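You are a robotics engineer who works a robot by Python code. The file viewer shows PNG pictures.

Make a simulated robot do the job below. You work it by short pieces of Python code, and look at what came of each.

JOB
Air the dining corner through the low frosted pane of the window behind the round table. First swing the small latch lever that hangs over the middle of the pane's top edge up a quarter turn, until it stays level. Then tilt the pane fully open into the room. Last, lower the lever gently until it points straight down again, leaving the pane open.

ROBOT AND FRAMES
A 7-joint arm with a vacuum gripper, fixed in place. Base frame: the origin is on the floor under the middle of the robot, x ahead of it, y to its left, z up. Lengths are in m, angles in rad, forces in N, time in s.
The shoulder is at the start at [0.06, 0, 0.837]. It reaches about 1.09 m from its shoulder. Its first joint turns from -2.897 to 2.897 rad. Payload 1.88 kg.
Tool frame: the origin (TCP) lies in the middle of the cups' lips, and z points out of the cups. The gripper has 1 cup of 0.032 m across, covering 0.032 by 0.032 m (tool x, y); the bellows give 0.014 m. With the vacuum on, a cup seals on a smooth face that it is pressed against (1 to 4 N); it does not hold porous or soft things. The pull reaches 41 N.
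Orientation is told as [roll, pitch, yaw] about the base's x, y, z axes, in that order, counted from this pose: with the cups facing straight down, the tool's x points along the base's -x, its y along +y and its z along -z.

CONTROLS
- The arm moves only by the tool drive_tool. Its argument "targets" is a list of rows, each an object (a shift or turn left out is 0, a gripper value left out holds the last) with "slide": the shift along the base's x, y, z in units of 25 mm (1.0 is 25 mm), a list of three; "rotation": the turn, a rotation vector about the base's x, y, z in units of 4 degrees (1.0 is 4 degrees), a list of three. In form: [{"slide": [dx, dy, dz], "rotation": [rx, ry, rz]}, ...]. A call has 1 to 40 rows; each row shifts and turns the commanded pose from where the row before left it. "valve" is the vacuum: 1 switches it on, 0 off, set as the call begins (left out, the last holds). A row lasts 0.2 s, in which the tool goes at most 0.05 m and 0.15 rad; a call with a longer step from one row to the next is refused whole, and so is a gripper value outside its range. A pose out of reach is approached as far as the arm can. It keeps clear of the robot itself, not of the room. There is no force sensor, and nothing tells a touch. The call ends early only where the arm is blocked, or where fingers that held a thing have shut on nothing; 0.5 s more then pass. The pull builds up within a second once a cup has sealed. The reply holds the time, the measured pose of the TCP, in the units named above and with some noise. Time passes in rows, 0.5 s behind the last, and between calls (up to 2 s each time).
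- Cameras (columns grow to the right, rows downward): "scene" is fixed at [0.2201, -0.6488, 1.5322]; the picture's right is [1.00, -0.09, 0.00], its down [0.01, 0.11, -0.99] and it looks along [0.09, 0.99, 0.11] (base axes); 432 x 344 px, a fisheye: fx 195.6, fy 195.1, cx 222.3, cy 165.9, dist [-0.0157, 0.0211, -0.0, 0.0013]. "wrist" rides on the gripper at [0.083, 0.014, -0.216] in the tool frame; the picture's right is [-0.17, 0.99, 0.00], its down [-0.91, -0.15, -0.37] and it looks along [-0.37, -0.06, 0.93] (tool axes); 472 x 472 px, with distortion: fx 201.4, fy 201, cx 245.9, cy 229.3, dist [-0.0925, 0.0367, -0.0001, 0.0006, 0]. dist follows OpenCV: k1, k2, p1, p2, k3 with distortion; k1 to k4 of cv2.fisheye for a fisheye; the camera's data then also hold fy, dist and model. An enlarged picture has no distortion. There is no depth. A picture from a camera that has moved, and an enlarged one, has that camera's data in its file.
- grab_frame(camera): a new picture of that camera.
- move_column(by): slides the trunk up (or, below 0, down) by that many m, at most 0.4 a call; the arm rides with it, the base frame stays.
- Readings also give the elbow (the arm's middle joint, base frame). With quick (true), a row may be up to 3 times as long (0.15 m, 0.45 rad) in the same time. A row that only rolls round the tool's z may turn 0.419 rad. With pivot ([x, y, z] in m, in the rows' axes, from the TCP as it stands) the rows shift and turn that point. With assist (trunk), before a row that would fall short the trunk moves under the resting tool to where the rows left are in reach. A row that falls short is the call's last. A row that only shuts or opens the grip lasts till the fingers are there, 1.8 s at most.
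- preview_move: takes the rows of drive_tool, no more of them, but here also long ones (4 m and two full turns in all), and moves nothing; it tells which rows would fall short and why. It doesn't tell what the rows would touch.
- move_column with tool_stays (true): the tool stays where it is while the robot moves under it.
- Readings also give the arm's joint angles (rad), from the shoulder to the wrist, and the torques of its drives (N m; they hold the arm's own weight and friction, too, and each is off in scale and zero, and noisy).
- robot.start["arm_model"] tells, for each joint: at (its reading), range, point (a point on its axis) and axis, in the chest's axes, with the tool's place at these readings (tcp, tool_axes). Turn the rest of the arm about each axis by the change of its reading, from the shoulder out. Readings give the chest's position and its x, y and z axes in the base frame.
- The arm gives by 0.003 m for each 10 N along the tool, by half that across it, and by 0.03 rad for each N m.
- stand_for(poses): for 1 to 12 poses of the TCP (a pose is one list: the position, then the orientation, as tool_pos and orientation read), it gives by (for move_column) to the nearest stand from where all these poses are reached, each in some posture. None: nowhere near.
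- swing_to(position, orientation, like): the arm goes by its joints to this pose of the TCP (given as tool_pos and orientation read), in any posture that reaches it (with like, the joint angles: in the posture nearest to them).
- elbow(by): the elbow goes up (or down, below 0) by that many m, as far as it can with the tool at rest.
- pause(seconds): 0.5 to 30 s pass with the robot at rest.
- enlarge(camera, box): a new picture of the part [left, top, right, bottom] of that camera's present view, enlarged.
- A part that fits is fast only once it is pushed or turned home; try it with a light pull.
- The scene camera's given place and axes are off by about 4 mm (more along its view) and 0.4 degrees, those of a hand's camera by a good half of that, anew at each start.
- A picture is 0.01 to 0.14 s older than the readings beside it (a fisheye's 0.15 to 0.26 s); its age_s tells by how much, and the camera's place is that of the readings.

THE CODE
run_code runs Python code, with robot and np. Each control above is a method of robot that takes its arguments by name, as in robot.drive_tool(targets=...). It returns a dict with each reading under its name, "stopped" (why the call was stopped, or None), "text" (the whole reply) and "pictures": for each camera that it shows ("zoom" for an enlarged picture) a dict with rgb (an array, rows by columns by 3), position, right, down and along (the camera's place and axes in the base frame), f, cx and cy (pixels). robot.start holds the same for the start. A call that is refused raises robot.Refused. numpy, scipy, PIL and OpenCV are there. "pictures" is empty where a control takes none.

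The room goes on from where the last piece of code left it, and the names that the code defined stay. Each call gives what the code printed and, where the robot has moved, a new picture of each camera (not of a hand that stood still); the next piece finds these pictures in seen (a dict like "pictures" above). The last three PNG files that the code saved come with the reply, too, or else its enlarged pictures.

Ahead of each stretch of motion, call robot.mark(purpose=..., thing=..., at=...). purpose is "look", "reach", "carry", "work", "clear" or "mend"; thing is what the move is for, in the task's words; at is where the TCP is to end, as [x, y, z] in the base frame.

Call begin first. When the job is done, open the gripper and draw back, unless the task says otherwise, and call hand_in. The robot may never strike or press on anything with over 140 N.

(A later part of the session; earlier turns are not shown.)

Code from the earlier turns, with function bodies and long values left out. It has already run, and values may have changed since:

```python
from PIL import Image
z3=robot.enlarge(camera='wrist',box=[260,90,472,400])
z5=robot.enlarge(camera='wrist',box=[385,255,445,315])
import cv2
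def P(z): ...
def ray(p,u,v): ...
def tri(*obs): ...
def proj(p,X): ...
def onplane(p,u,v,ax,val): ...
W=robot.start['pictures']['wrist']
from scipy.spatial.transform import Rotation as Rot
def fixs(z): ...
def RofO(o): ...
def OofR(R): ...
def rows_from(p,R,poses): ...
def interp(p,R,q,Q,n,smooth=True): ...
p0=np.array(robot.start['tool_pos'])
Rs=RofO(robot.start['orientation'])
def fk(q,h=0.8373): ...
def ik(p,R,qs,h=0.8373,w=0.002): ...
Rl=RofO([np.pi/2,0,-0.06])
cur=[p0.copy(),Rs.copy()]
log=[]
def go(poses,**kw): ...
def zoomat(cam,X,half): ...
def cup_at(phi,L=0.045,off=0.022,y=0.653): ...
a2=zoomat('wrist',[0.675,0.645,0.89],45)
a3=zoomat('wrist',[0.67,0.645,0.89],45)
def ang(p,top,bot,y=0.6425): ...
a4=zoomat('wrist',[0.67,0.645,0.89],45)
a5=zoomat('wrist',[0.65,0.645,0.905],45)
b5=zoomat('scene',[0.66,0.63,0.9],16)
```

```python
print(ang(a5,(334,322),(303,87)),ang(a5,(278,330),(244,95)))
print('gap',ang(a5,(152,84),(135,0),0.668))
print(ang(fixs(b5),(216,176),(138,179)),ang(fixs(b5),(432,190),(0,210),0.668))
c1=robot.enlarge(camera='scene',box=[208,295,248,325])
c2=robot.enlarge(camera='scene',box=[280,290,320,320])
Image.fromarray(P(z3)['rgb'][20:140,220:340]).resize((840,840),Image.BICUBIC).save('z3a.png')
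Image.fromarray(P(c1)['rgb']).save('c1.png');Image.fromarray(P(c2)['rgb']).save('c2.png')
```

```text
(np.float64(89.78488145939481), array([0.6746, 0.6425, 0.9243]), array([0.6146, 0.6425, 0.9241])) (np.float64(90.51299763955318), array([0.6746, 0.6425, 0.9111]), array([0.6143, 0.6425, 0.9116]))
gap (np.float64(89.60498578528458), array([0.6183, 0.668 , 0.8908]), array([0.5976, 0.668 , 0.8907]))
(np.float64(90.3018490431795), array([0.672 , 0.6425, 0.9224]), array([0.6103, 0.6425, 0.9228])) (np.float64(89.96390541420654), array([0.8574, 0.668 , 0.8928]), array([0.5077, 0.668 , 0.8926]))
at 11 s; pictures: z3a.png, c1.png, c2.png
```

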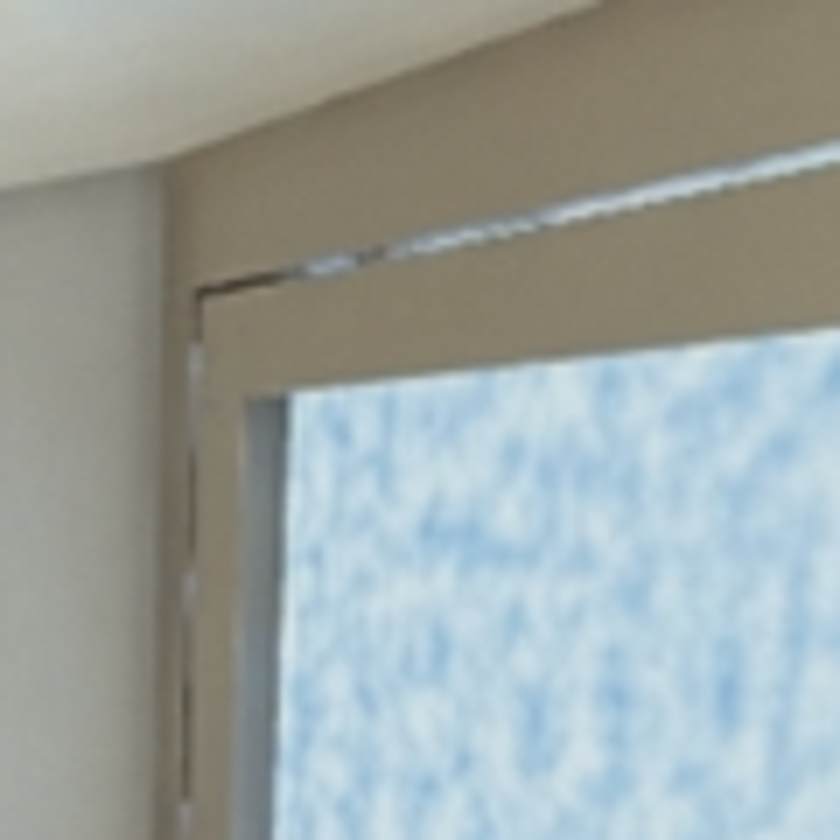

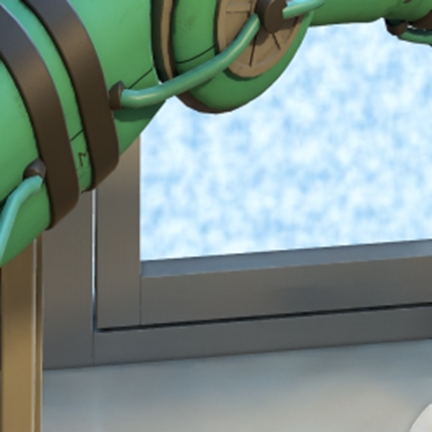

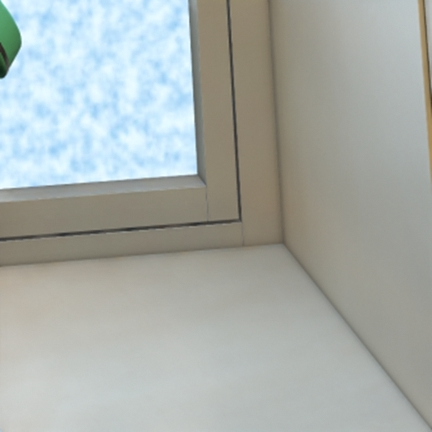

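```python
def z3p(u,v): return (z3,220+(u+.5)/7-.5,20+(v+.5)/7-.5)
print('sash BL',tri((fixs(c1),98,328),z3p(203,297)))
print('inner BL',tri((fixs(c1),141,278),z3p(247,398)))
print('glass BL',tri((fixs(c1),141,261),z3p(288,393)))
print('sash BR',tri((fixs(c2),239,219),(z3,243,305)))
yf=0.668
for c,a,b in((c1,(300,269),(300,250)),(c2,(100,195),(100,181))):
    A=onplane(fixs(c),*a,1,yf);print(A,onplane(fixs(c),*b,2,A[2]))
A=onplane(*z3p(240,600),1,yf);print(A,onplane(*z3p(281,600),2,A[2]))
print(onplane(fixs(c1),300,313,1,yf),onplane(fixs(c2),100,231,1,yf),onplane(*z3p(190,600),1,yf))
# sash face from the gap line (z=0.891) and the glass edge (z=0.8555) seen from the first wrist view
print(onplane(z5,275,150,2,0.891),onplane(z5,199,80,2,0.8553),onplane(z5,160,300,2,0.8553))
H=np.array([0,0.672,0.487])
def pane_pose(th,c,R):
    Q=Rot.from_rotvec([np.radians(th),0,0]).as_matrix();h=H.copy();h[0]=c[0]
    return h+Q@(np.array(c)-h),Q@R
Rg=RofO([np.pi/2,0,0])
for x in (0.58,0.62):
    c=[x,0.686,0.815]
    ps=[(c,Rg)]+[pane_pose(t,c,Rg) for t in range(5,61,5)]
    print(x,robot.preview_move(targets=rows_from(cur[0],cur[1],ps))['text'])
```

```text
sash BL (array([0.2917, 0.6698, 0.4896]), array([0.0001, 0.0001]))
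inner BL (array([0.3261, 0.6696, 0.5234]), array([0.0002, 0.0002]))
glass BL (array([0.3269, 0.6819, 0.5265]), array([0., 0.]))
sash BR (array([1.0436, 0.6688, 0.4928]), array([0.0028, 0.0028]))
[0.4547 0.668  0.5225] [0.4581 0.6864 0.5225]
[0.8877 0.668  0.5244] [0.8975 0.6858 0.5244]
[0.3923 0.668  0.5263] [0.3947 0.6824 0.5263]
[0.4543 0.668  0.4905] [0.8859 0.668  0.49  ] [0.3935 0.668  0.4893]
[0.6539 0.6697 0.891 ] [0.6495 0.6719 0.8553] [0.749  0.672  0.8553]
0.58 would fall short: row 12, 13 (row 12: joint 4, 6 at its end (1 is at the shoulder); short by 0.004 m and 0.017 rad; the last pose is in reach with the trunk moved by -0.15 m; with assist the robot looks for a place from which the rows are in reach)
0.62 would fall short: row 13 (row 13: joint 4, 6 at its end (1 is at the shoulder); short by 0.005 m and 0.017 rad; the last pose is in reach with the trunk moved by -0.1 m; with assist the robot looks for a place from which the rows are in reach)
at 11 s; pictures: scene, wrist
```

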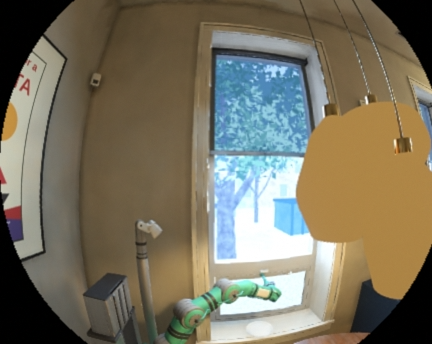

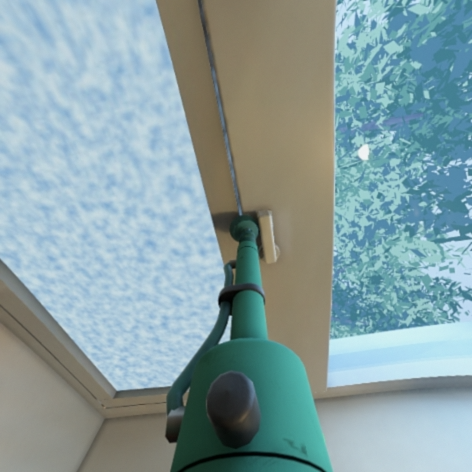

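```python
g1=zoomat('wrist',[0.56,0.686,0.78],70)
robot.mark(purpose='reach',thing='frosted pane',at=[0.626,0.689,0.82])
ps=[]
for i,(y,z) in enumerate([(0.652,0.886),(0.652,0.868),(0.654,0.847),(0.660,0.830),(0.669,0.822),(0.677,0.820)]):
    ps.append(([0.626,y,z],RofO([np.pi/2,0,-0.06*(1-(i+1)/6)])))
r=go(ps)
g2=zoomat('wrist',[0.56,0.686,0.78],70)
a6=zoomat('wrist',[0.65,0.645,0.905],45)
def ortho(p,y,xs,zs):
    X,Z=np.meshgrid(xs,zs);uv=proj(p,np.c_[X.ravel(),np.full(X.size,y),Z.ravel()]).astype(np.float32)
    return cv2.remap(p['rgb'][:,:,0].astype(np.float32),uv[:,0].reshape(X.shape),uv[:,1].reshape(X.shape),cv2.INTER_LINEAR)
xs=np.arange(0.52,0.58,0.001);zs=np.arange(0.74,0.82,0.001)
for y in np.arange(0.674,0.70,0.002):
    print(round(y,3),max((round(np.corrcoef(ortho(g1,y,xs,zs).ravel(),ortho(g2,y,xs+dx,zs).ravel())[0,1],3),dx) for dx in(-.002,-.001,0,.001,.002)))
```

```text
time: 12.3
tool_pos: [0.6265, 0.6762, 0.8198]
orientation: [1.567, 0.004, -0.001]
joint angles: [-0.576, 0.744, 0.538, 0.878, 1.555, 1.295, -1.031]
joint torques: [0.4, -27.89, -11.94, -9.99, 0.81, 0.23, 0.0]
elbow: [0.3417, 0.1829, 1.0011]
joints allow a turn about the tool's z of: [4.014, -2.094]
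trunk travel left (down, up): [-0.28, 0.31]
chest position: [0.0001, 0.0008, 0.8371]
chest axes: [[1.0, -0.0001, -0.0008], [0.0001, 1.0, -0.0012], [0.0008, 0.0012, 1.0]]
stopped None cmd [0.626 0.677 0.82 ] [1.5708 0.     0.    ]
0.674 (np.float64(0.784), 0.001)
0.676 (np.float64(0.847), 0)
0.678 (np.float64(0.902), 0)
0.68 (np.float64(0.945), 0)
0.682 (np.float64(0.976), 0)
0.684 (np.float64(0.994), 0)
0.686 (np.float64(0.996), 0)
0.688 (np.float64(0.982), 0)
0.69 (np.float64(0.955), 0)
0.692 (np.float64(0.915), 0)
0.694 (np.float64(0.867), 0)
0.696 (np.float64(0.814), -0.001)
0.698 (np.float64(0.759), -0.001)
at 12 s; pictures: scene, wrist, 065_zoom.png, 068_zoom.png, 070_zoom.png
```

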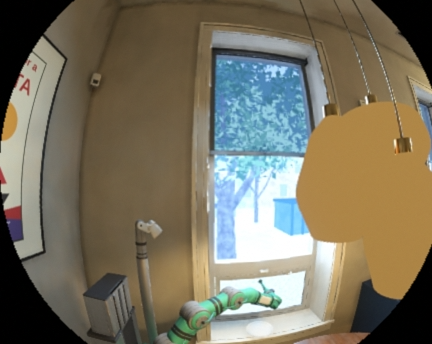

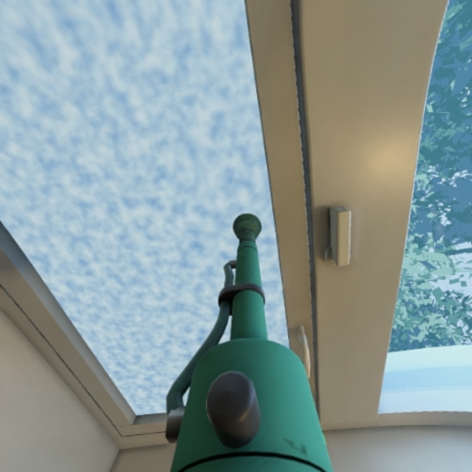

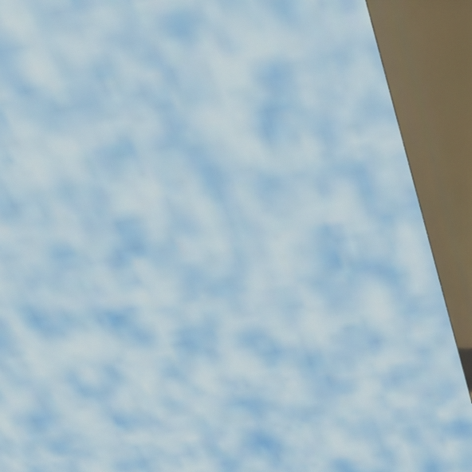

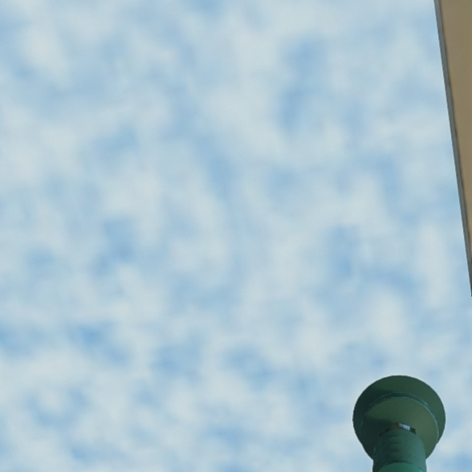

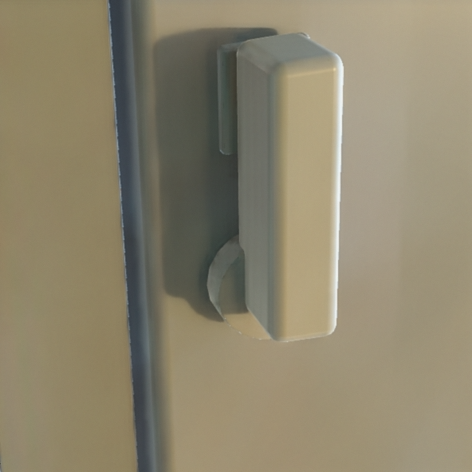

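```python
r=go([([0.626,0.683,0.82],Rg),([0.626,0.687,0.82],Rg),([0.626,0.690,0.82],Rg),([0.626,0.690,0.82],Rg),([0.626,0.690,0.82],Rg)],valve=1)
a7=zoomat('wrist',[0.626,0.68,0.82],30)
```

```text
time: 13.4
tool_pos: [0.6272, 0.6856, 0.8205]
orientation: [1.569, -0.004, -0.001]
joint angles: [-0.592, 0.771, 0.522, 0.852, 1.564, 1.274, -1.021]
joint torques: [-31.71, -28.75, -15.05, -17.13, 1.58, 0.1, 0.12]
elbow: [0.3425, 0.1893, 0.9955]
joints allow a turn about the tool's z of: [4.014, -2.094]
trunk travel left (down, up): [-0.28, 0.31]
chest position: [0.0007, -0.0008, 0.8367]
chest axes: [[1.0, 0.0, -0.0007], [0.0, 1.0, 0.0005], [0.0007, -0.0005, 1.0]]
stopped None cmd [0.626 0.69  0.82 ] [1.5708 0.     0.    ]
at 13 s; pictures: scene, wrist, 074_zoom.png
```

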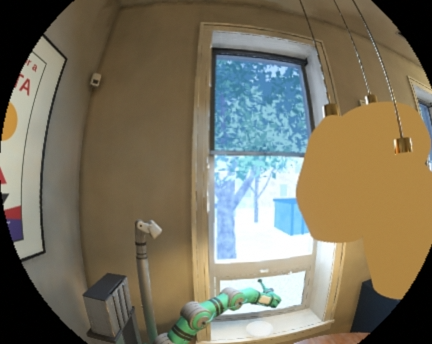

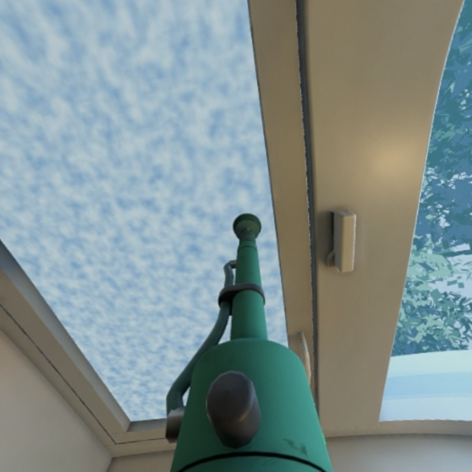

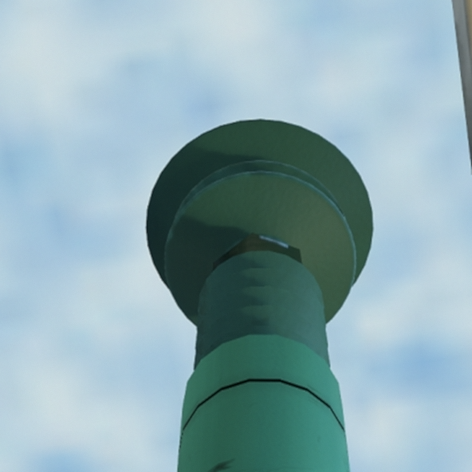

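```python
H=np.array([0,0.678,0.490]);c0=np.array([0.626,0.685,0.82])
robot.mark(purpose='work',thing='frosted pane',at=pane_pose(30,c0,Rg)[0].tolist())
r=go([pane_pose(t,c0,Rg) for t in (0,0.3,0.9,1.8,2.9,4)])
b8=P(robot.enlarge(camera='scene',box=[210,255,315,325]))
```

```text
time: 15.0
tool_pos: [0.6274, 0.6665, 0.8214]
orientation: [1.633, -0.004, 0.001]
joint angles: [-0.567, 0.75, 0.569, 0.869, 1.59, 1.37, -1.117]
joint torques: [-24.35, -29.56, -13.42, -12.9, -0.24, 0.95, 0.13]
elbow: [0.3452, 0.1788, 0.9938]
joints allow a turn about the tool's z of: [4.189, -2.094]
trunk travel left (down, up): [-0.28, 0.31]
chest position: [0.0005, -0.0, 0.8362]
chest axes: [[1.0, 0.0002, -0.0011], [-0.0002, 1.0, -0.0006], [0.0011, 0.0006, 1.0]]
stopped None cmd [0.626  0.662  0.8197] [1.6406 0.     0.    ]
at 15 s; pictures: scene, wrist, 077_zoom.png
```

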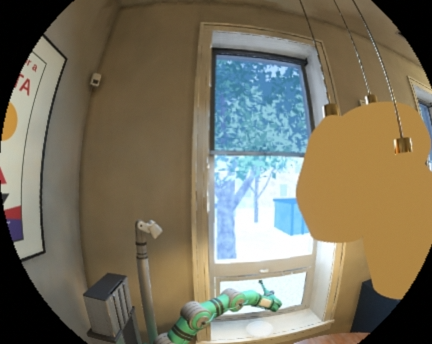

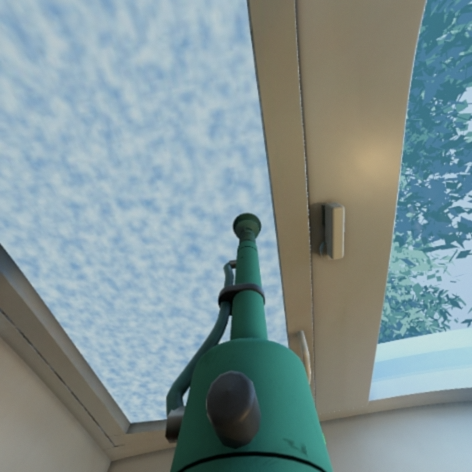

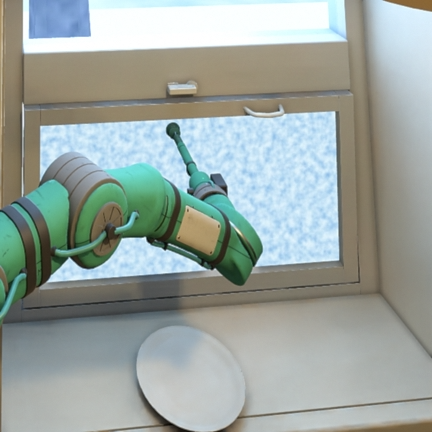

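```python
g=robot.grab_frame(camera='wrist');print(g['text'],g.keys())
def tcp_from_cam(p):
    Cb=np.array([p['right'],p['down'],p['along']]).T
    Ct=Rs.T@np.array([W['right'],W['down'],W['along']]).T
    R=Cb@np.linalg.inv(Ct);off=Rs.T@(W['position']-p0)
    return p['position']-R@np.array([0.083,0.014,-0.216]),OofR(R)
for i in range(3): print(tcp_from_cam(robot.grab_frame(camera='wrist')['pictures']['wrist']))
print(tcp_from_cam(a7),tcp_from_cam(a6))
def jac(q):
    p,R,_=fk(q);J=np.zeros((6,7))
    for i in range(7):
        d=np.array(q,float);d[i]+=1e-5;p2,R2,_=fk(d)
        J[:3,i]=(p2-p)/1e-5;J[3:,i]=Rot.from_matrix(R2@R.T).as_rotvec()/1e-5
    return J
def greg(q):
    def hs(q):
        p,R,pts=fk(q);return np.r_[pts[2,2],pts[3,2],pts[4,2],pts[5,2],p[2]]
    h=hs(q);Y=np.zeros((7,5))
    for i in range(7):
        d=np.array(q,float);d[i]+=1e-5;Y[i]=(hs(d)-h)/1e-5*9.81
    return Y
free=[robot.start]+log[:6]
Y=np.vstack([greg(f['joint angles']) for f in free]);T=np.concatenate([f['joint torques'] for f in free])
mass=np.linalg.lstsq(Y,T,rcond=None)[0];print(mass,(Y@mass-T).reshape(-1,7).std(0))
def force(r):
    q=r['joint angles'];t=np.array(r['joint torques'])-greg(q)@mass;J=jac(q)
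    w=1/np.array([.7,.7,.5,.6,.25,.2,.08])
    A=np.vstack([J.T*w[:,None],np.c_[np.zeros((3,3)),np.eye(3)/0.5]])
    return np.linalg.lstsq(A,np.r_[t*w,0,0,0],rcond=None)[0].round(2),t.round(2)
for l in log: print(*force(l),fk(l['joint angles'])[0]-l['tool_pos'])
```

```text
taken dict_keys(['stopped', 'text', 'taken', 'pictures'])
(array([0.6249, 0.6653, 0.8223]), array([ 1.6333, -0.0028,  0.001 ]))
(array([0.6249, 0.6653, 0.8223]), array([ 1.6333, -0.0028,  0.001 ]))
(array([0.6249, 0.6653, 0.8223]), array([ 1.6333, -0.0028,  0.001 ]))
(array([0.6261, 0.6849, 0.8211]), array([ 1.5678, -0.0062, -0.0001])) (array([0.6261, 0.6743, 0.8204]), array([1.566 , 0.0045, 0.0009]))
[11.7254 -7.8524  8.2837 -0.1676  0.2792] [0.6756 1.1557 0.8135 0.8048 0.2358 0.1481 0.0661]
[-0.03 -0.96 -0.1  -0.04  0.02 -0.31] [ 0.77 -0.58  0.36  0.6   0.21 -0.26  0.02] [-0.0011 -0.0007  0.0023]
[ 2.12  1.18 -0.72  0.18 -0.05 -0.04] [ 0.65  0.69  0.09  0.18  0.3  -0.41 -0.05] [-0.0008 -0.0024  0.0032]
[ 1.17  1.21 -0.31 -0.15  0.14  0.17] [-0.09  0.89 -0.04  0.06 -0.15 -0.18  0.14] [-0.0019 -0.0025  0.0013]
[ 0.22  2.43 -0.65  0.07  0.02 -0.01] [-1.37  0.66  0.26  0.23 -0.05 -0.08  0.02] [-0.0009 -0.0007  0.004 ]
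[ 0.8   0.55  1.91 -0.19  0.14 -0.24] [ 0.32 -2.39 -0.49 -1.45  0.61  0.03  0.14] [-0.0017 -0.0008  0.0016]
[ 0.83  0.5  -0.52 -0.03  0.01 -0.23] [ 0.4   0.23  0.02  0.9   0.23 -0.39 -0.  ] [-0.0002 -0.0026  0.0026]
[ 2.71 59.71 -2.06  0.58  0.13 -0.43] [-31.71  -0.1   -3.04  -6.19   1.    -0.52   0.12] [-0.0018  0.0008  0.0008]
[-6.65 35.66  0.2   0.28  0.18 -0.58] [-24.35  -1.43  -1.56  -2.11  -0.82   0.3    0.13] [-0.0013 -0.0007  0.0035]
at 15 s; pictures: none, as the robot has not moved
```

```python
def status(r,th):
    d=np.array(r['tool_pos'])-cur[0];R=cur[1];F=force(r)[0]
    v=np.array(r['tool_pos'])-H;v0=c0-H
    a=np.degrees(np.arctan2(-v[1],v[2])-np.arctan2(-v0[1],v0[2]))
    s=dict(th=round(th,2),ang=round(a,2),lag=round(d@R[:,2]*1e3,1),rad=round(d@R[:,1]*1e3,1),Fn=round(F[:3]@R[:,2],1),Fr=round(F[:3]@R[:,1],1),Fx=F[0],droll=round(r['orientation'][0]-OofR(R)[0],4),t=r['time'])
    print({k:float(x) for k,x in s.items()});return s
r=go([pane_pose(t,c0,Rg) for t in (4.7,5.7,6.8,7.9,9,10)])
s=status(r,10)
b9=P(robot.enlarge(camera='scene',box=[210,255,315,325]))
a9=P(robot.enlarge(camera='wrist',box=[270,330,390,450]))
```

```text
time: 16.7
tool_pos: [0.6265, 0.6311, 0.8197]
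orientation: [1.744, -0.003, 0.002]
joint angles: [-0.525, 0.738, 0.642, 0.881, 1.599, 1.545, -1.265]
joint torques: [-23.91, -31.14, -14.72, -15.92, 0.32, 0.64, 0.2]
elbow: [0.3494, 0.1692, 0.9822]
joints allow a turn about the tool's z of: [4.363, -1.92]
trunk travel left (down, up): [-0.28, 0.31]
chest position: [0.0006, -0.0, 0.8362]
chest axes: [[1.0, 0.0, -0.0012], [0.0, 1.0, -0.0005], [0.0012, 0.0005, 1.0]]
stopped None cmd [0.626  0.6276 0.8162] [1.7453 0.     0.    ]
{'th': 10.0, 'ang': 9.31, 'lag': 4.1, 'rad': 2.8, 'Fn': 38.7, 'Fr': -4.0, 'Fx': -3.24, 'droll': -0.0013, 't': 16.7}
at 17 s; pictures: scene, wrist, 084_zoom.png, 085_zoom.png
```

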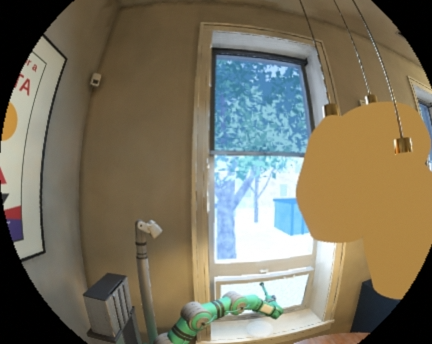

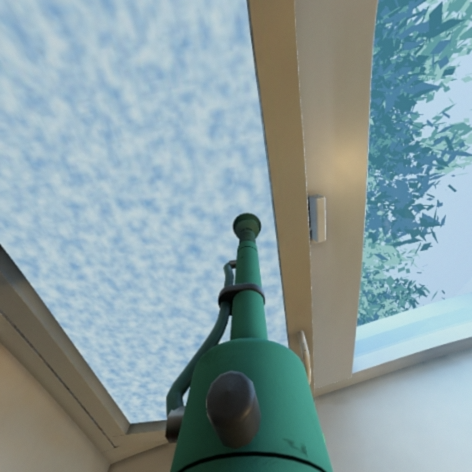

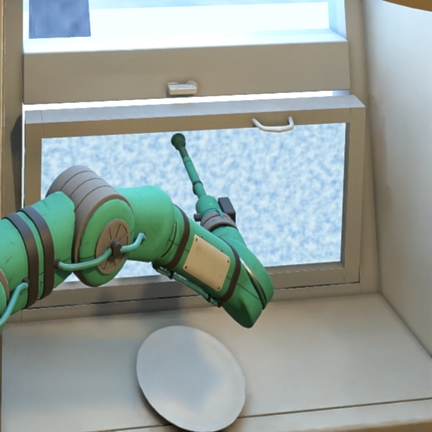

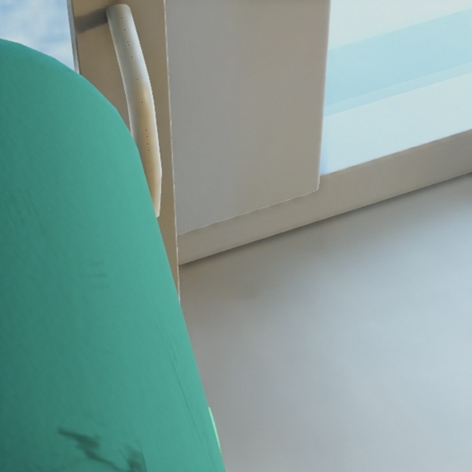

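```python
H=np.array([0,0.689,0.490])
def goq(poses,**kw):
    r=robot.drive_tool(targets=rows_from(cur[0],cur[1],poses),**kw)
    cur[0],cur[1]=np.array(poses[-1][0],float),poses[-1][1];log.append(r);return r
th=10
def pull_to(tmax,step=1.4):
    global th,r
    while th<tmax:
        th+=step
        r=goq([pane_pose(th,c0,Rg)]);s=status(r,th)
        if r['stopped'] or s['lag']>6.5 or s['Fn']<29 or abs(s['rad'])>4: print('halt',r['stopped']);break
pull_to(31)
print(r['text'])
b9=P(robot.enlarge(camera='scene',box=[210,255,325,335]))
```

```text
{'th': 11.4, 'ang': 10.77, 'lag': 3.6, 'rad': 5.1, 'Fn': 37.0, 'Fr': -5.8, 'Fx': -3.83, 'droll': -0.0008, 't': 17.3}
halt None
time: 17.3
tool_pos: [0.6276, 0.6224, 0.8184]
orientation: [1.769, -0.004, 0.001]
joint angles: [-0.517, 0.742, 0.658, 0.88, 1.597, 1.587, -1.297]
joint torques: [-23.41, -29.81, -13.98, -13.96, -0.47, -0.06, 0.27]
elbow: [0.3522, 0.1639, 0.9769]
joints allow a turn about the tool's z of: [4.363, -1.92]
trunk travel left (down, up): [-0.28, 0.31]
chest position: [0.0004, -0.0002, 0.8363]
chest axes: [[1.0, 0.0001, -0.001], [-0.0001, 1.0, -0.0002], [0.001, 0.0002, 1.0]]
at 17 s; pictures: scene, wrist, 088_zoom.png
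```

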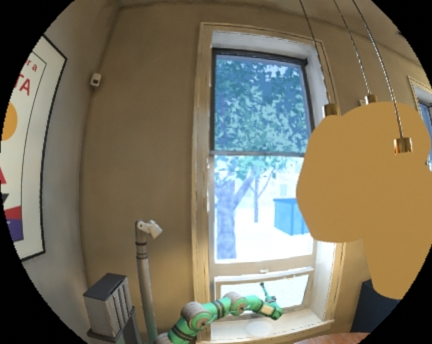

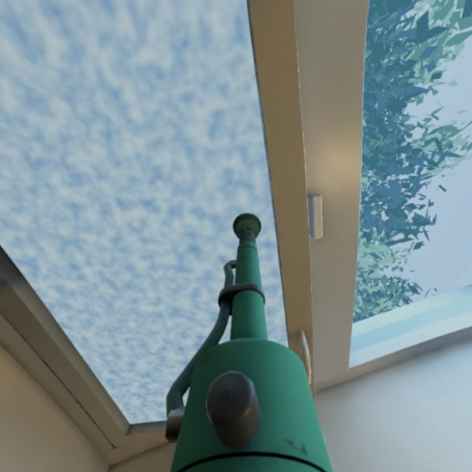

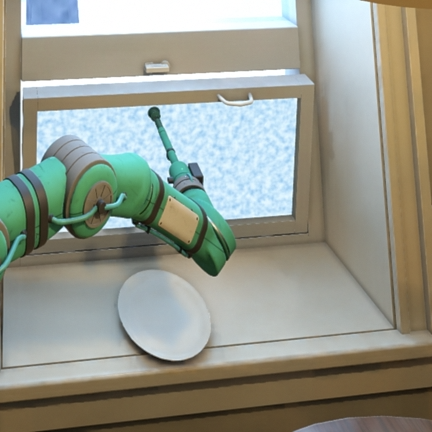

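```python
H=np.array([0,0.668,0.490])
pull_to(31)
print(r['text'])
b9=P(robot.enlarge(camera='scene',box=[210,255,325,335]))
```

```text
{'th': 12.8, 'ang': 12.4, 'lag': 2.3, 'rad': 0.0, 'Fn': 39.3, 'Fr': -1.7, 'Fx': -5.51, 'droll': -0.0062, 't': 17.9}
{'th': 14.2, 'ang': 13.68, 'lag': 3.0, 'rad': 0.1, 'Fn': 39.4, 'Fr': -2.1, 'Fx': -0.03, 'droll': -0.0056, 't': 18.4}
{'th': 15.6, 'ang': 15.18, 'lag': 2.4, 'rad': 0.2, 'Fn': 36.1, 'Fr': -1.6, 'Fx': -2.3, 'droll': -0.0101, 't': 19.1}
{'th': 17.0, 'ang': 16.72, 'lag': 1.6, 'rad': 0.4, 'Fn': 37.0, 'Fr': -2.0, 'Fx': -3.88, 'droll': -0.0055, 't': 19.8}
{'th': 18.4, 'ang': 17.89, 'lag': 3.0, 'rad': 1.1, 'Fn': 36.3, 'Fr': -2.1, 'Fx': -2.95, 'droll': -0.0049, 't': 20.3}
{'th': 19.8, 'ang': 19.39, 'lag': 2.4, 'rad': 0.5, 'Fn': 39.7, 'Fr': -3.5, 'Fx': -1.83, 'droll': -0.0044, 't': 20.9}
{'th': 21.2, 'ang': 20.91, 'lag': 1.7, 'rad': -0.3, 'Fn': 38.1, 'Fr': -3.1, 'Fx': -2.16, 'droll': -0.0038, 't': 21.5}
{'th': 22.6, 'ang': 22.48, 'lag': 0.7, 'rad': 0.9, 'Fn': 37.6, 'Fr': -3.3, 'Fx': -2.52, 'droll': -0.0052, 't': 22.1}
{'th': 24.0, 'ang': 23.6, 'lag': 2.3, 'rad': -0.0, 'Fn': 39.3, 'Fr': -4.1, 'Fx': -2.47, 'droll': -0.0077, 't': 22.7}
{'th': 25.4, 'ang': 25.26, 'lag': 0.8, 'rad': 0.6, 'Fn': 40.4, 'Fr': -4.4, 'Fx': -4.62, 'droll': -0.0041, 't': 23.3}
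{'th': 26.8, 'ang': 26.55, 'lag': 1.5, 'rad': 1.1, 'Fn': 40.4, 'Fr': -4.7, 'Fx': -4.91, 'droll': -0.0055, 't': 23.8}
{'th': 28.2, 'ang': 28.23, 'lag': -0.1, 'rad': 1.6, 'Fn': 40.2, 'Fr': -5.0, 'Fx': -5.56, 'droll': -0.003, 't': 24.3}
{'th': 29.6, 'ang': 29.58, 'lag': 0.2, 'rad': 1.6, 'Fn': 39.2, 'Fr': -4.8, 'Fx': -5.62, 'droll': -0.0034, 't': 25.0}
{'th': 31.0, 'ang': 30.77, 'lag': 1.4, 'rad': 1.0, 'Fn': 41.1, 'Fr': -6.5, 'Fx': -5.02, 'droll': -0.0028, 't': 25.6}
{'th': 32.4, 'ang': 32.2, 'lag': 1.2, 'rad': 1.2, 'Fn': 39.5, 'Fr': -5.1, 'Fx': -5.01, 'droll': -0.0023, 't': 26.2}
time: 26.2
tool_pos: [0.6268, 0.5059, 0.7794]
orientation: [2.134, -0.005, -0.002]
joint angles: [-0.412, 0.899, 0.846, 0.703, 1.445, 2.21, -1.721]
joint torques: [-23.43, -41.67, -19.42, -19.72, 0.61, 1.03, 0.35]
elbow: [0.3767, 0.1379, 0.8856]
joints allow a turn about the tool's z of: [4.887, -1.571]
trunk travel left (down, up): [-0.28, 0.31]
chest position: [0.0018, 0.0003, 0.8363]
chest axes: [[1.0, -0.0001, -0.0018], [0.0001, 1.0, -0.0006], [0.0018, 0.0006, 1.0]]
at 26 s; pictures: scene, wrist, 105_zoom.png
```

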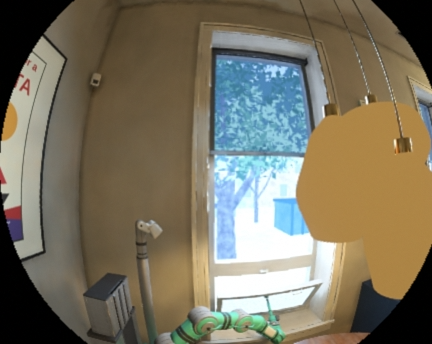

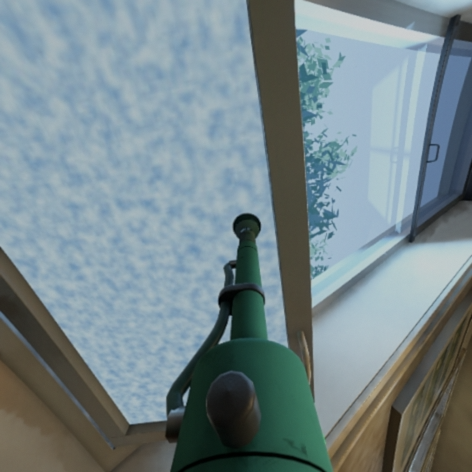

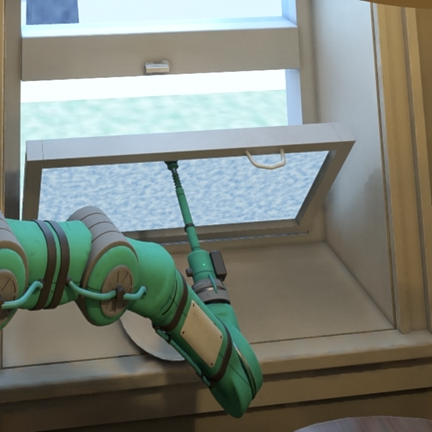

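```python
robot.mark(purpose='work',thing='frosted pane',at=pane_pose(45,c0,Rg)[0].tolist())
def pull_to(tmax,step=1.5):
    global th,r
    while th<tmax:
        th+=step
        r=goq([pane_pose(th,c0+[0,0,0.001],Rg)]);s=status(r,th)
        if r['stopped'] or s['lag']>4.5 or s['Fn']<31 or abs(s['rad'])>4: print('halt',r['stopped']);break
pull_to(48)
print(r['text'])
b9=P(robot.enlarge(camera='scene',box=[210,255,325,335]))
```

```text
{'th': 33.9, 'ang': 33.78, 'lag': 0.6, 'rad': -1.8, 'Fn': 40.8, 'Fr': -6.0, 'Fx': -2.12, 'droll': -0.0035, 't': 26.7}
{'th': 35.4, 'ang': 35.32, 'lag': 0.5, 'rad': 0.1, 'Fn': 39.8, 'Fr': -6.6, 'Fx': -2.85, 'droll': -0.0056, 't': 27.4}
{'th': 36.9, 'ang': 36.74, 'lag': 1.0, 'rad': -0.2, 'Fn': 40.0, 'Fr': -4.8, 'Fx': -0.92, 'droll': -0.0068, 't': 28.0}
{'th': 38.4, 'ang': 36.85, 'lag': 9.1, 'rad': 0.5, 'Fn': 21.4, 'Fr': -0.5, 'Fx': -4.52, 'droll': -0.007, 't': 28.5}
halt None
time: 28.5
tool_pos: [0.6256, 0.4825, 0.766]
orientation: [2.234, -0.003, 0.002]
joint angles: [-0.401, 0.991, 0.876, 0.593, 1.393, 2.372, -1.815]
joint torques: [-12.3, -39.22, -16.28, -16.74, 0.96, 1.54, 0.07]
elbow: [0.3763, 0.1353, 0.8511]
joints allow a turn about the tool's z of: [5.061, -1.396]
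trunk travel left (down, up): [-0.28, 0.31]
chest position: [0.0013, 0.0007, 0.8368]
chest axes: [[1.0, 0.0008, -0.0017], [-0.0008, 1.0, -0.0013], [0.0017, 0.0013, 1.0]]
at 28 s; pictures: scene, wrist, 111_zoom.png
```

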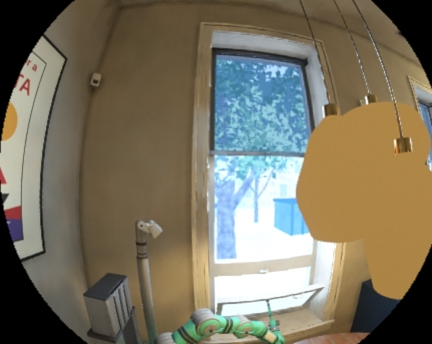

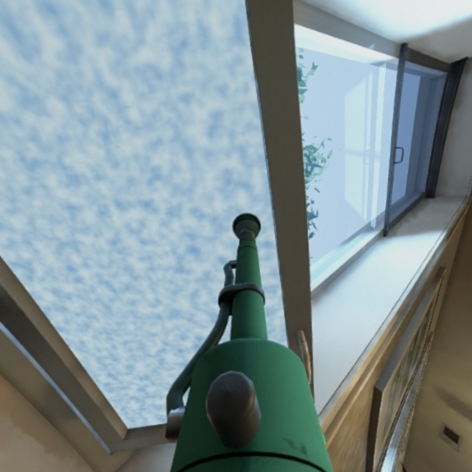

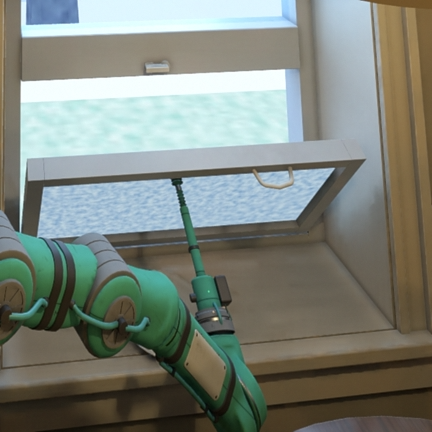

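```python
Image.fromarray(np.clip(a5['rgb'][40:240,130:330]*1.7,0,255).astype(np.uint8)).resize((900,900),Image.BICUBIC).save('a5b.png')
print(ang(a6,(336,330),(341,65)),ang(a6,(276,338),(272,75)))
print('pane top', onplane(fixs(b9),27,181,0,0.292),onplane(fixs(b9),27,159,0,0.292),onplane(fixs(b9),366,159,0,1.044),onplane(fixs(b9),341,139,0,1.044))
for roll,yaw in ((1.57,0),(1.40,0),(1.35,0),(1.35,-0.08)):
    R=RofO([roll,0,yaw])
    ps=[([0.626,0.44,0.745],RofO([2.15,0,0])),([0.626,0.385,0.80],RofO([1.9,0,0])),([0.626,0.42,0.9],RofO([1.6,0,0])),([0.626,0.655,0.947],R)]+[(cup_at(a,off=-0.022),R) for a in (90,45,0)]
    print(roll,robot.preview_move(targets=rows_from(cur[0],cur[1],ps))['text'])
hz=robot.enlarge(camera='scene',box=[252,296,296,340])
Image.fromarray(P(hz)['rgb']).resize((864,864),Image.BICUBIC).save('hz.png')
```

```text
(np.float64(89.53695511283404), array([0.6753, 0.6425, 0.9259]), array([0.6156, 0.6425, 0.9254])) (np.float64(89.15558016598035), array([0.6752, 0.6425, 0.9133]), array([0.6154, 0.6425, 0.9124]))
pane top [0.292  0.471  0.7876] [0.292  0.474  0.8292] [1.044  0.4366 0.8109] [1.044  0.5153 0.8058]
1.57 every row is in reach
1.4 every row is in reach
1.35 every row is in reach
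1.35 every row is in reach
at 28 s; pictures: scene, wrist, a5b.png, hz.png
```

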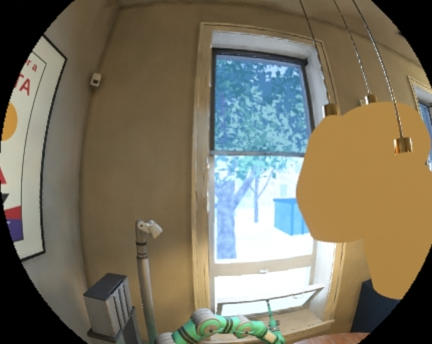

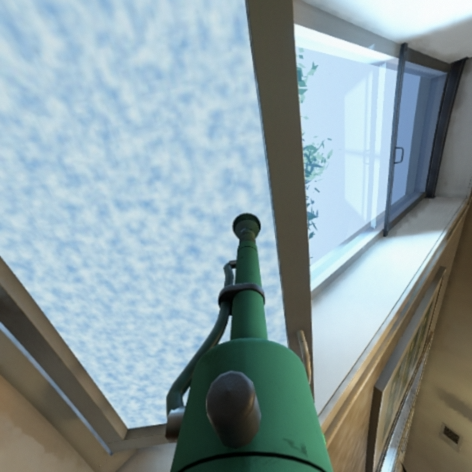

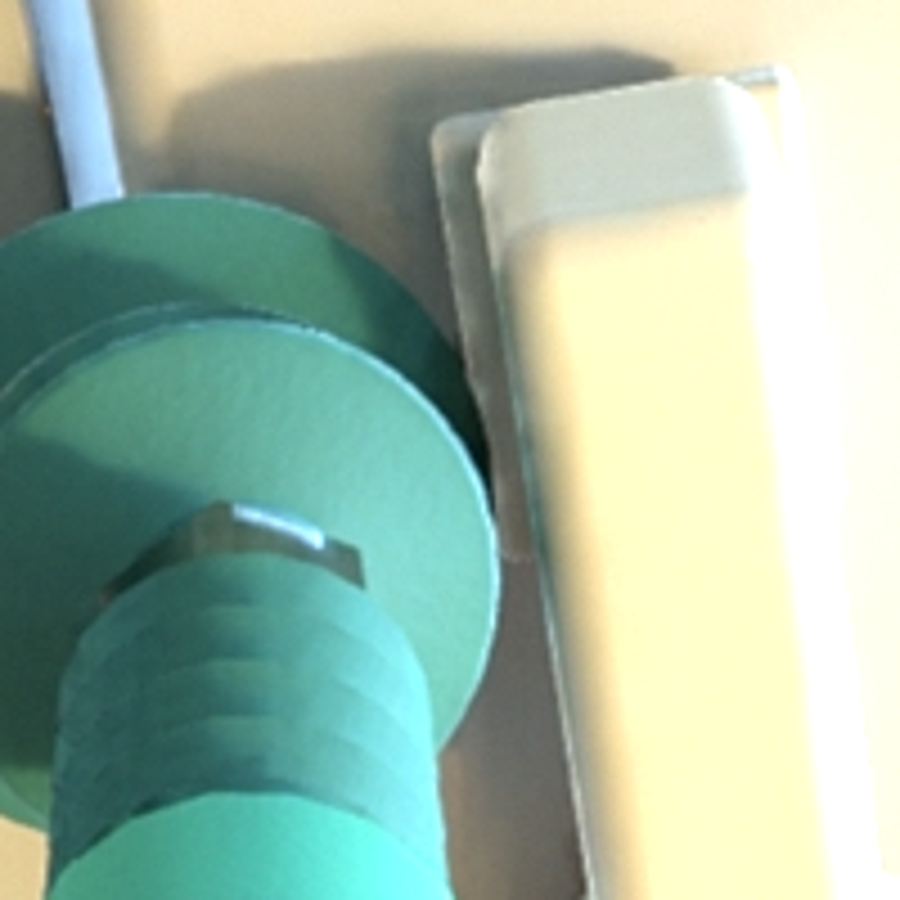

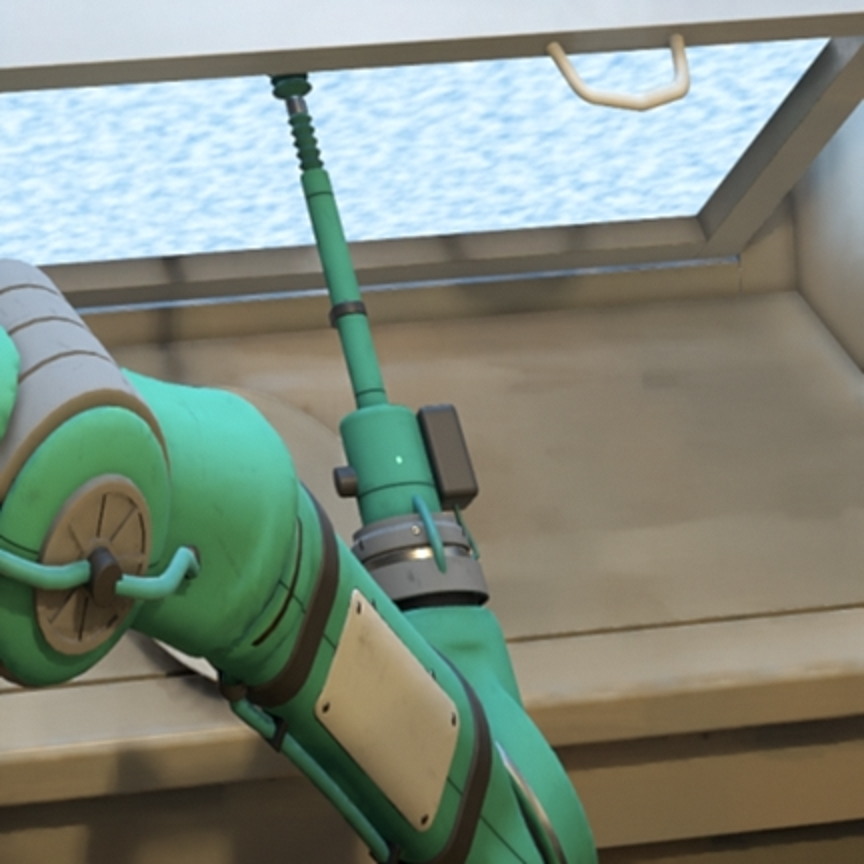

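```python
from scipy.interpolate import PchipInterpolator, CubicSpline
tp=np.radians(36.9);ur=np.array([0,-np.sin(tp),np.cos(tp)]);un=np.array([0,np.cos(tp),np.sin(tp)])
o,d=ray(fixs(b9),200,170);A=o+d*((H-o)@un)/(d@un);print('room edge',A,(A-H)@ur)
o,d=ray(fixs(b9),190,148);B=o+d*((A-o)@ur)/(d@ur);print('outer edge',B,(B-H)@un)
Rn=RofO(r['orientation']);print([(s_,(proj(hz,np.array(r['tool_pos'])-Rn[:,2]*s_)[0]*2).round()) for s_ in (0,0.14,0.17,0.2,0.23,0.306)])
Rd=RofO([1.31,0,0])
piv=np.array([0.670,0.6425,0.9185])
def face_at(phi,y,L=0.046,off=0.001):
    f=np.radians(phi);u=np.array([-np.sin(f),0,-np.cos(f)]);n=np.array([np.cos(f),0,-np.sin(f)])
    c=piv+L*u-off*n;c[1]=y
    return c-0.016*Rd[:,1]
end=face_at(90,0.630);print(end)
K=np.array([[cur[0][1],cur[0][2],OofR(cur[1])[0]],[0.452,0.748,2.24],[0.42,0.752,2.24],[0.394,0.782,2.24],[0.389,0.825,2.22],[0.412,0.872,2.14],[0.465,0.902,1.95],[0.545,0.910,1.60],[end[1],end[2],1.31]])
wr=np.c_[K[:,0]-0.306*np.sin(K[:,2]),K[:,1]+0.306*np.cos(K[:,2])]
sl=np.r_[0,np.cumsum(0.6*np.linalg.norm(np.diff(K[:,:2],axis=0),axis=1)+0.4*np.linalg.norm(np.diff(wr,axis=0),axis=1))];sl/=sl[-1]
cs=CubicSpline(sl,K,bc_type='natural');N=22;path=[]
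for i in range(1,N+1):
    s_=i/N;s_=0.35*s_+0.65*(3*s_*s_-2*s_**3);y,z,ro=cs(s_)
    path.append((np.array([0.626+(end[0]-0.626)*s_,y,z]),RofO([ro,0,0])))
def d_table(X):
    rr=np.linalg.norm(X[:2]-[0.705,-0.463])-0.51;dz=max(X[2]-0.745,0.70-X[2],0);return np.hypot(max(rr,0),dz)
def d_rail(X):
    a=(X-H)@ur;b=(X-H)@un;return np.hypot(max(a-0.402,0.365-a,0),max(b-0.04,-b,0))
q=np.array(r['joint angles'])
full=path+[(face_at(a,0.645),Rd) for a in (90,45,0)]
for p,R in full:
    q,e=ik(p,R,q);pts=fk(q)[2]
    dt=min(d_table(pts[3]+(pts[5]-pts[3])*t) for t in np.linspace(0,1,12))
    dp=min(d_rail(p-R[:,2]*s_)-(0.017 if s_<0.07 else 0.025 if s_<0.14 else 0.043) for s_ in np.arange(0,0.31,0.01))
    print(p,round(OofR(R)[0],2),'axis-table',round(dt,3),'rail',round(dp,3),q.round(2))
print(robot.preview_move(targets=rows_from(cur[0],cur[1],full))['text'])
```

```text
room edge [0.655  0.4185 0.8223] 0.41549212978578254
outer edge [0.6472 0.4505 0.8463] 0.03999198315119953
[(0, array([288.,  55.])), (0.14, array([363., 350.])), (0.17, array([382., 424.])), (0.2, array([402., 501.])), (0.23, array([423., 582.])), (0.306, array([481., 812.]))]
[0.624  0.6259 0.904 ]
[0.626  0.4677 0.7549] 2.24 axis-table 0.16 rail 0.016 [-0.38  1.01  0.89  0.57  1.36  2.4  -1.84]
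[0.6259 0.4563 0.7493] 2.24 axis-table 0.153 rail 0.016 [-0.37  1.01  0.91  0.55  1.33  2.43 -1.85]
[0.6258 0.4407 0.7468] 2.24 axis-table 0.142 rail 0.019 [-0.34  1.    0.95  0.54  1.29  2.46 -1.87]
[0.6258 0.4221 0.751 ] 2.24 axis-table 0.129 rail 0.024 [-0.31  0.96  0.99  0.54  1.24  2.49 -1.89]
[0.6257 0.4052 0.7638] 2.24 axis-table 0.116 rail 0.029 [-0.28  0.9   1.03  0.56  1.2   2.52 -1.9 ]
[0.6256 0.3932 0.7839] 2.24 axis-table 0.106 rail 0.026 [-0.26  0.82  1.07  0.59  1.18  2.53 -1.89]
[0.6255 0.3881 0.8075] 2.23 axis-table 0.1 rail 0.022 [-0.25  0.75  1.08  0.64  1.19  2.52 -1.87]
[0.6254 0.3904 0.832 ] 2.21 axis-table 0.099 rail 0.025 [-0.25  0.67  1.08  0.71  1.21  2.47 -1.82]
[0.6252 0.3995 0.8551] 2.18 axis-table 0.102 rail 0.034 [-0.26  0.6   1.05  0.78  1.25  2.4  -1.76]
[0.6251 0.4146 0.8747] 2.13 axis-table 0.109 rail 0.041 [-0.27  0.55  1.01  0.85  1.3   2.29 -1.68]
[0.625  0.4344 0.8893] 2.06 axis-table 0.121 rail 0.042 [-0.28  0.5   0.97  0.91  1.35  2.17 -1.59]
[0.6249 0.4568 0.8993] 1.98 axis-table 0.138 rail 0.042 [-0.3   0.46  0.92  0.96  1.39  2.03 -1.49]
[0.6248 0.4794 0.9056] 1.89 axis-table 0.16 rail 0.041 [-0.32  0.42  0.88  0.99  1.42  1.88 -1.38]
[0.6246 0.5013 0.9089] 1.79 axis-table 0.187 rail 0.038 [-0.35  0.4   0.83  1.01  1.42  1.74 -1.27]
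[0.6245 0.5225 0.9102] 1.7 axis-table 0.217 rail 0.041 [-0.37  0.38  0.79  1.02  1.42  1.61 -1.16]
[0.6244 0.5426 0.9101] 1.61 axis-table 0.247 rail 0.046 [-0.4   0.38  0.74  1.02  1.39  1.5  -1.06]
[0.6243 0.5615 0.9093] 1.53 axis-table 0.276 rail 0.044 [-0.43  0.39  0.7   1.01  1.36  1.4  -0.95]
[0.6242 0.5788 0.9082] 1.47 axis-table 0.302 rail 0.046 [-0.45  0.41  0.66  0.99  1.33  1.33 -0.86]
[0.6242 0.5943 0.9069] 1.42 axis-table 0.325 rail 0.05 [-0.48  0.43  0.62  0.97  1.28  1.26 -0.78]
[0.6241 0.6075 0.9058] 1.37 axis-table 0.343 rail 0.056 [-0.5   0.45  0.58  0.95  1.24  1.22 -0.7 ]
[0.624  0.6181 0.9048] 1.34 axis-table 0.356 rail 0.062 [-0.52  0.47  0.56  0.93  1.21  1.18 -0.64]
[0.624  0.6259 0.904 ] 1.31 axis-table 0.365 rail 0.066 [-0.53  0.49  0.53  0.92  1.17  1.16 -0.59]
[0.624  0.6409 0.904 ] 1.31 axis-table 0.372 rail 0.07 [-0.55  0.52  0.51  0.89  1.18  1.14 -0.56]
[0.6368 0.6409 0.8712] 1.31 axis-table 0.351 rail 0.039 [-0.54  0.58  0.52  0.85  1.2   1.15 -0.61]
[0.669  0.6409 0.857 ] 1.31 axis-table 0.333 rail 0.025 [-0.52  0.71  0.45  0.75  1.15  1.18 -0.57]
every row is in reach
at 28 s; pictures: scene, wrist
```

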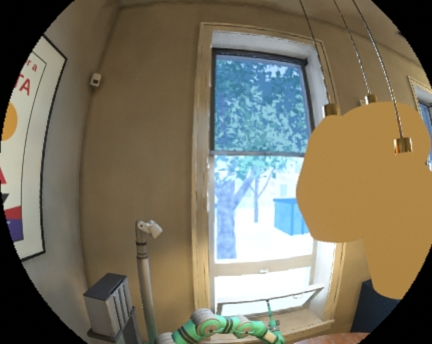

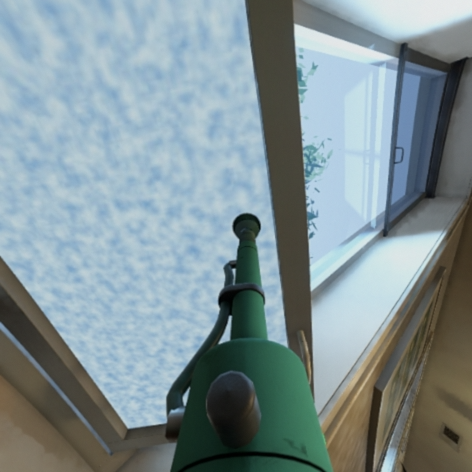

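```python
Rd=RofO([1.27,0,0]);end=face_at(90,0.632)
K=np.array([[cur[0][1],cur[0][2],OofR(cur[1])[0],0],[0.450,0.745,2.24,-0.03],[0.414,0.750,2.24,-0.11],[0.385,0.784,2.24,-0.2],[0.380,0.832,2.22,-0.26],[0.406,0.882,2.14,-0.27],[0.465,0.914,1.94,-0.21],[0.545,0.917,1.58,-0.1],[end[1],end[2],1.27,0]])
cs=CubicSpline(sl,K,bc_type='natural');N=22;path=[]
for i in range(1,N+1):
    s_=i/N;s_=0.35*s_+0.65*(3*s_*s_-2*s_**3);y,z,ro,ya=cs(s_)
    path.append((np.array([0.626+(end[0]-0.626)*s_,y,z]),RofO([ro,0,ya])))
q=np.array(r['joint angles']);dts=[];dps=[]
for p,R in path:
    q,e=ik(p,R,q);pts=fk(q)[2]
    dts.append(min(d_table(pts[3]+(pts[5]-pts[3])*t) for t in np.linspace(0,1,12)))
    dps.append(min(d_rail(p-R[:,2]*s_)-(0.017 if s_<0.07 else 0.025 if s_<0.14 else 0.043) for s_ in np.arange(0,0.31,0.01)))
pv=robot.preview_move(targets=rows_from(cur[0],cur[1],path+[(face_at(a,0.645),Rd) for a in (90,45,0)]))['text']
print(min(dts),np.round(dps,3),pv)
assert min(dts)>0.095 and min(dps[3:])>0.025 and 'every row' in pv
robot.mark(purpose='clear',thing='frosted pane',at=cur[0].tolist())
r=go([(cur[0],cur[1])],valve=0);s=status(r,th)
assert abs(s['lag'])<4 and abs(s['Fn'])<10
robot.mark(purpose='reach',thing='latch lever',at=face_at(90,0.6445).tolist())
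r=go(path)
a10=zoomat('wrist',[0.645,0.645,0.91],45)
b10=zoomat('scene',[0.655,0.63,0.9],16)
b11=P(robot.enlarge(camera='scene',box=[210,255,325,335]))
```

```text
0.11227542144991287 [0.017 0.019 0.023 0.029 0.035 0.032 0.031 0.036 0.046 0.052 0.053 0.053
 0.05  0.049 0.051 0.053 0.052 0.053 0.057 0.062 0.068 0.073] every row is in reach
time: 29.5
tool_pos: [0.627, 0.4738, 0.761]
orientation: [2.242, 0.004, 0.002]
joint angles: [-0.391, 0.997, 0.887, 0.585, 1.375, 2.393, -1.824]
joint torques: [0.18, -27.19, -10.09, -8.08, 0.56, 0.24, 0.11]
elbow: [0.3765, 0.1322, 0.845]
joints allow a turn about the tool's z of: [5.061, -1.396]
trunk travel left (down, up): [-0.28, 0.31]
chest position: [0.0016, 0.0016, 0.8367]
chest axes: [[1.0, -0.0002, -0.0009], [0.0002, 1.0, -0.0009], [0.0009, 0.0009, 1.0]]
stopped None cmd [0.626  0.4757 0.76  ] [2.241 0.    0.   ]
{'th': 38.4, 'ang': 38.57, 'lag': -0.9, 'rad': 2.0, 'Fn': -0.3, 'Fr': -4.0, 'Fx': 3.71, 'droll': 0.001, 't': 29.5}
time: 34.4
tool_pos: [0.6253, 0.6249, 0.9037]
orientation: [1.27, 0.002, 0.004]
joint angles: [-0.531, 0.525, 0.426, 0.976, 1.122, 1.155, -0.548]
joint torques: [0.57, -25.82, -11.75, -11.28, 0.99, 0.04, 0.01]
elbow: [0.3049, 0.1422, 1.0926]
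joints allow a turn about the tool's z of: [3.491, -2.618]
trunk travel left (down, up): [-0.28, 0.31]
chest position: [0.0015, 0.0019, 0.8367]
chest axes: [[1.0, 0.0, -0.0008], [0.0, 1.0, -0.0011], [0.0008, 0.0011, 1.0]]
stopped None cmd [0.624  0.6273 0.9042] [1.27 0.   0.  ]
at 34 s; pictures: scene, wrist, 125_zoom.png, 127_zoom.png, 128_zoom.png
```

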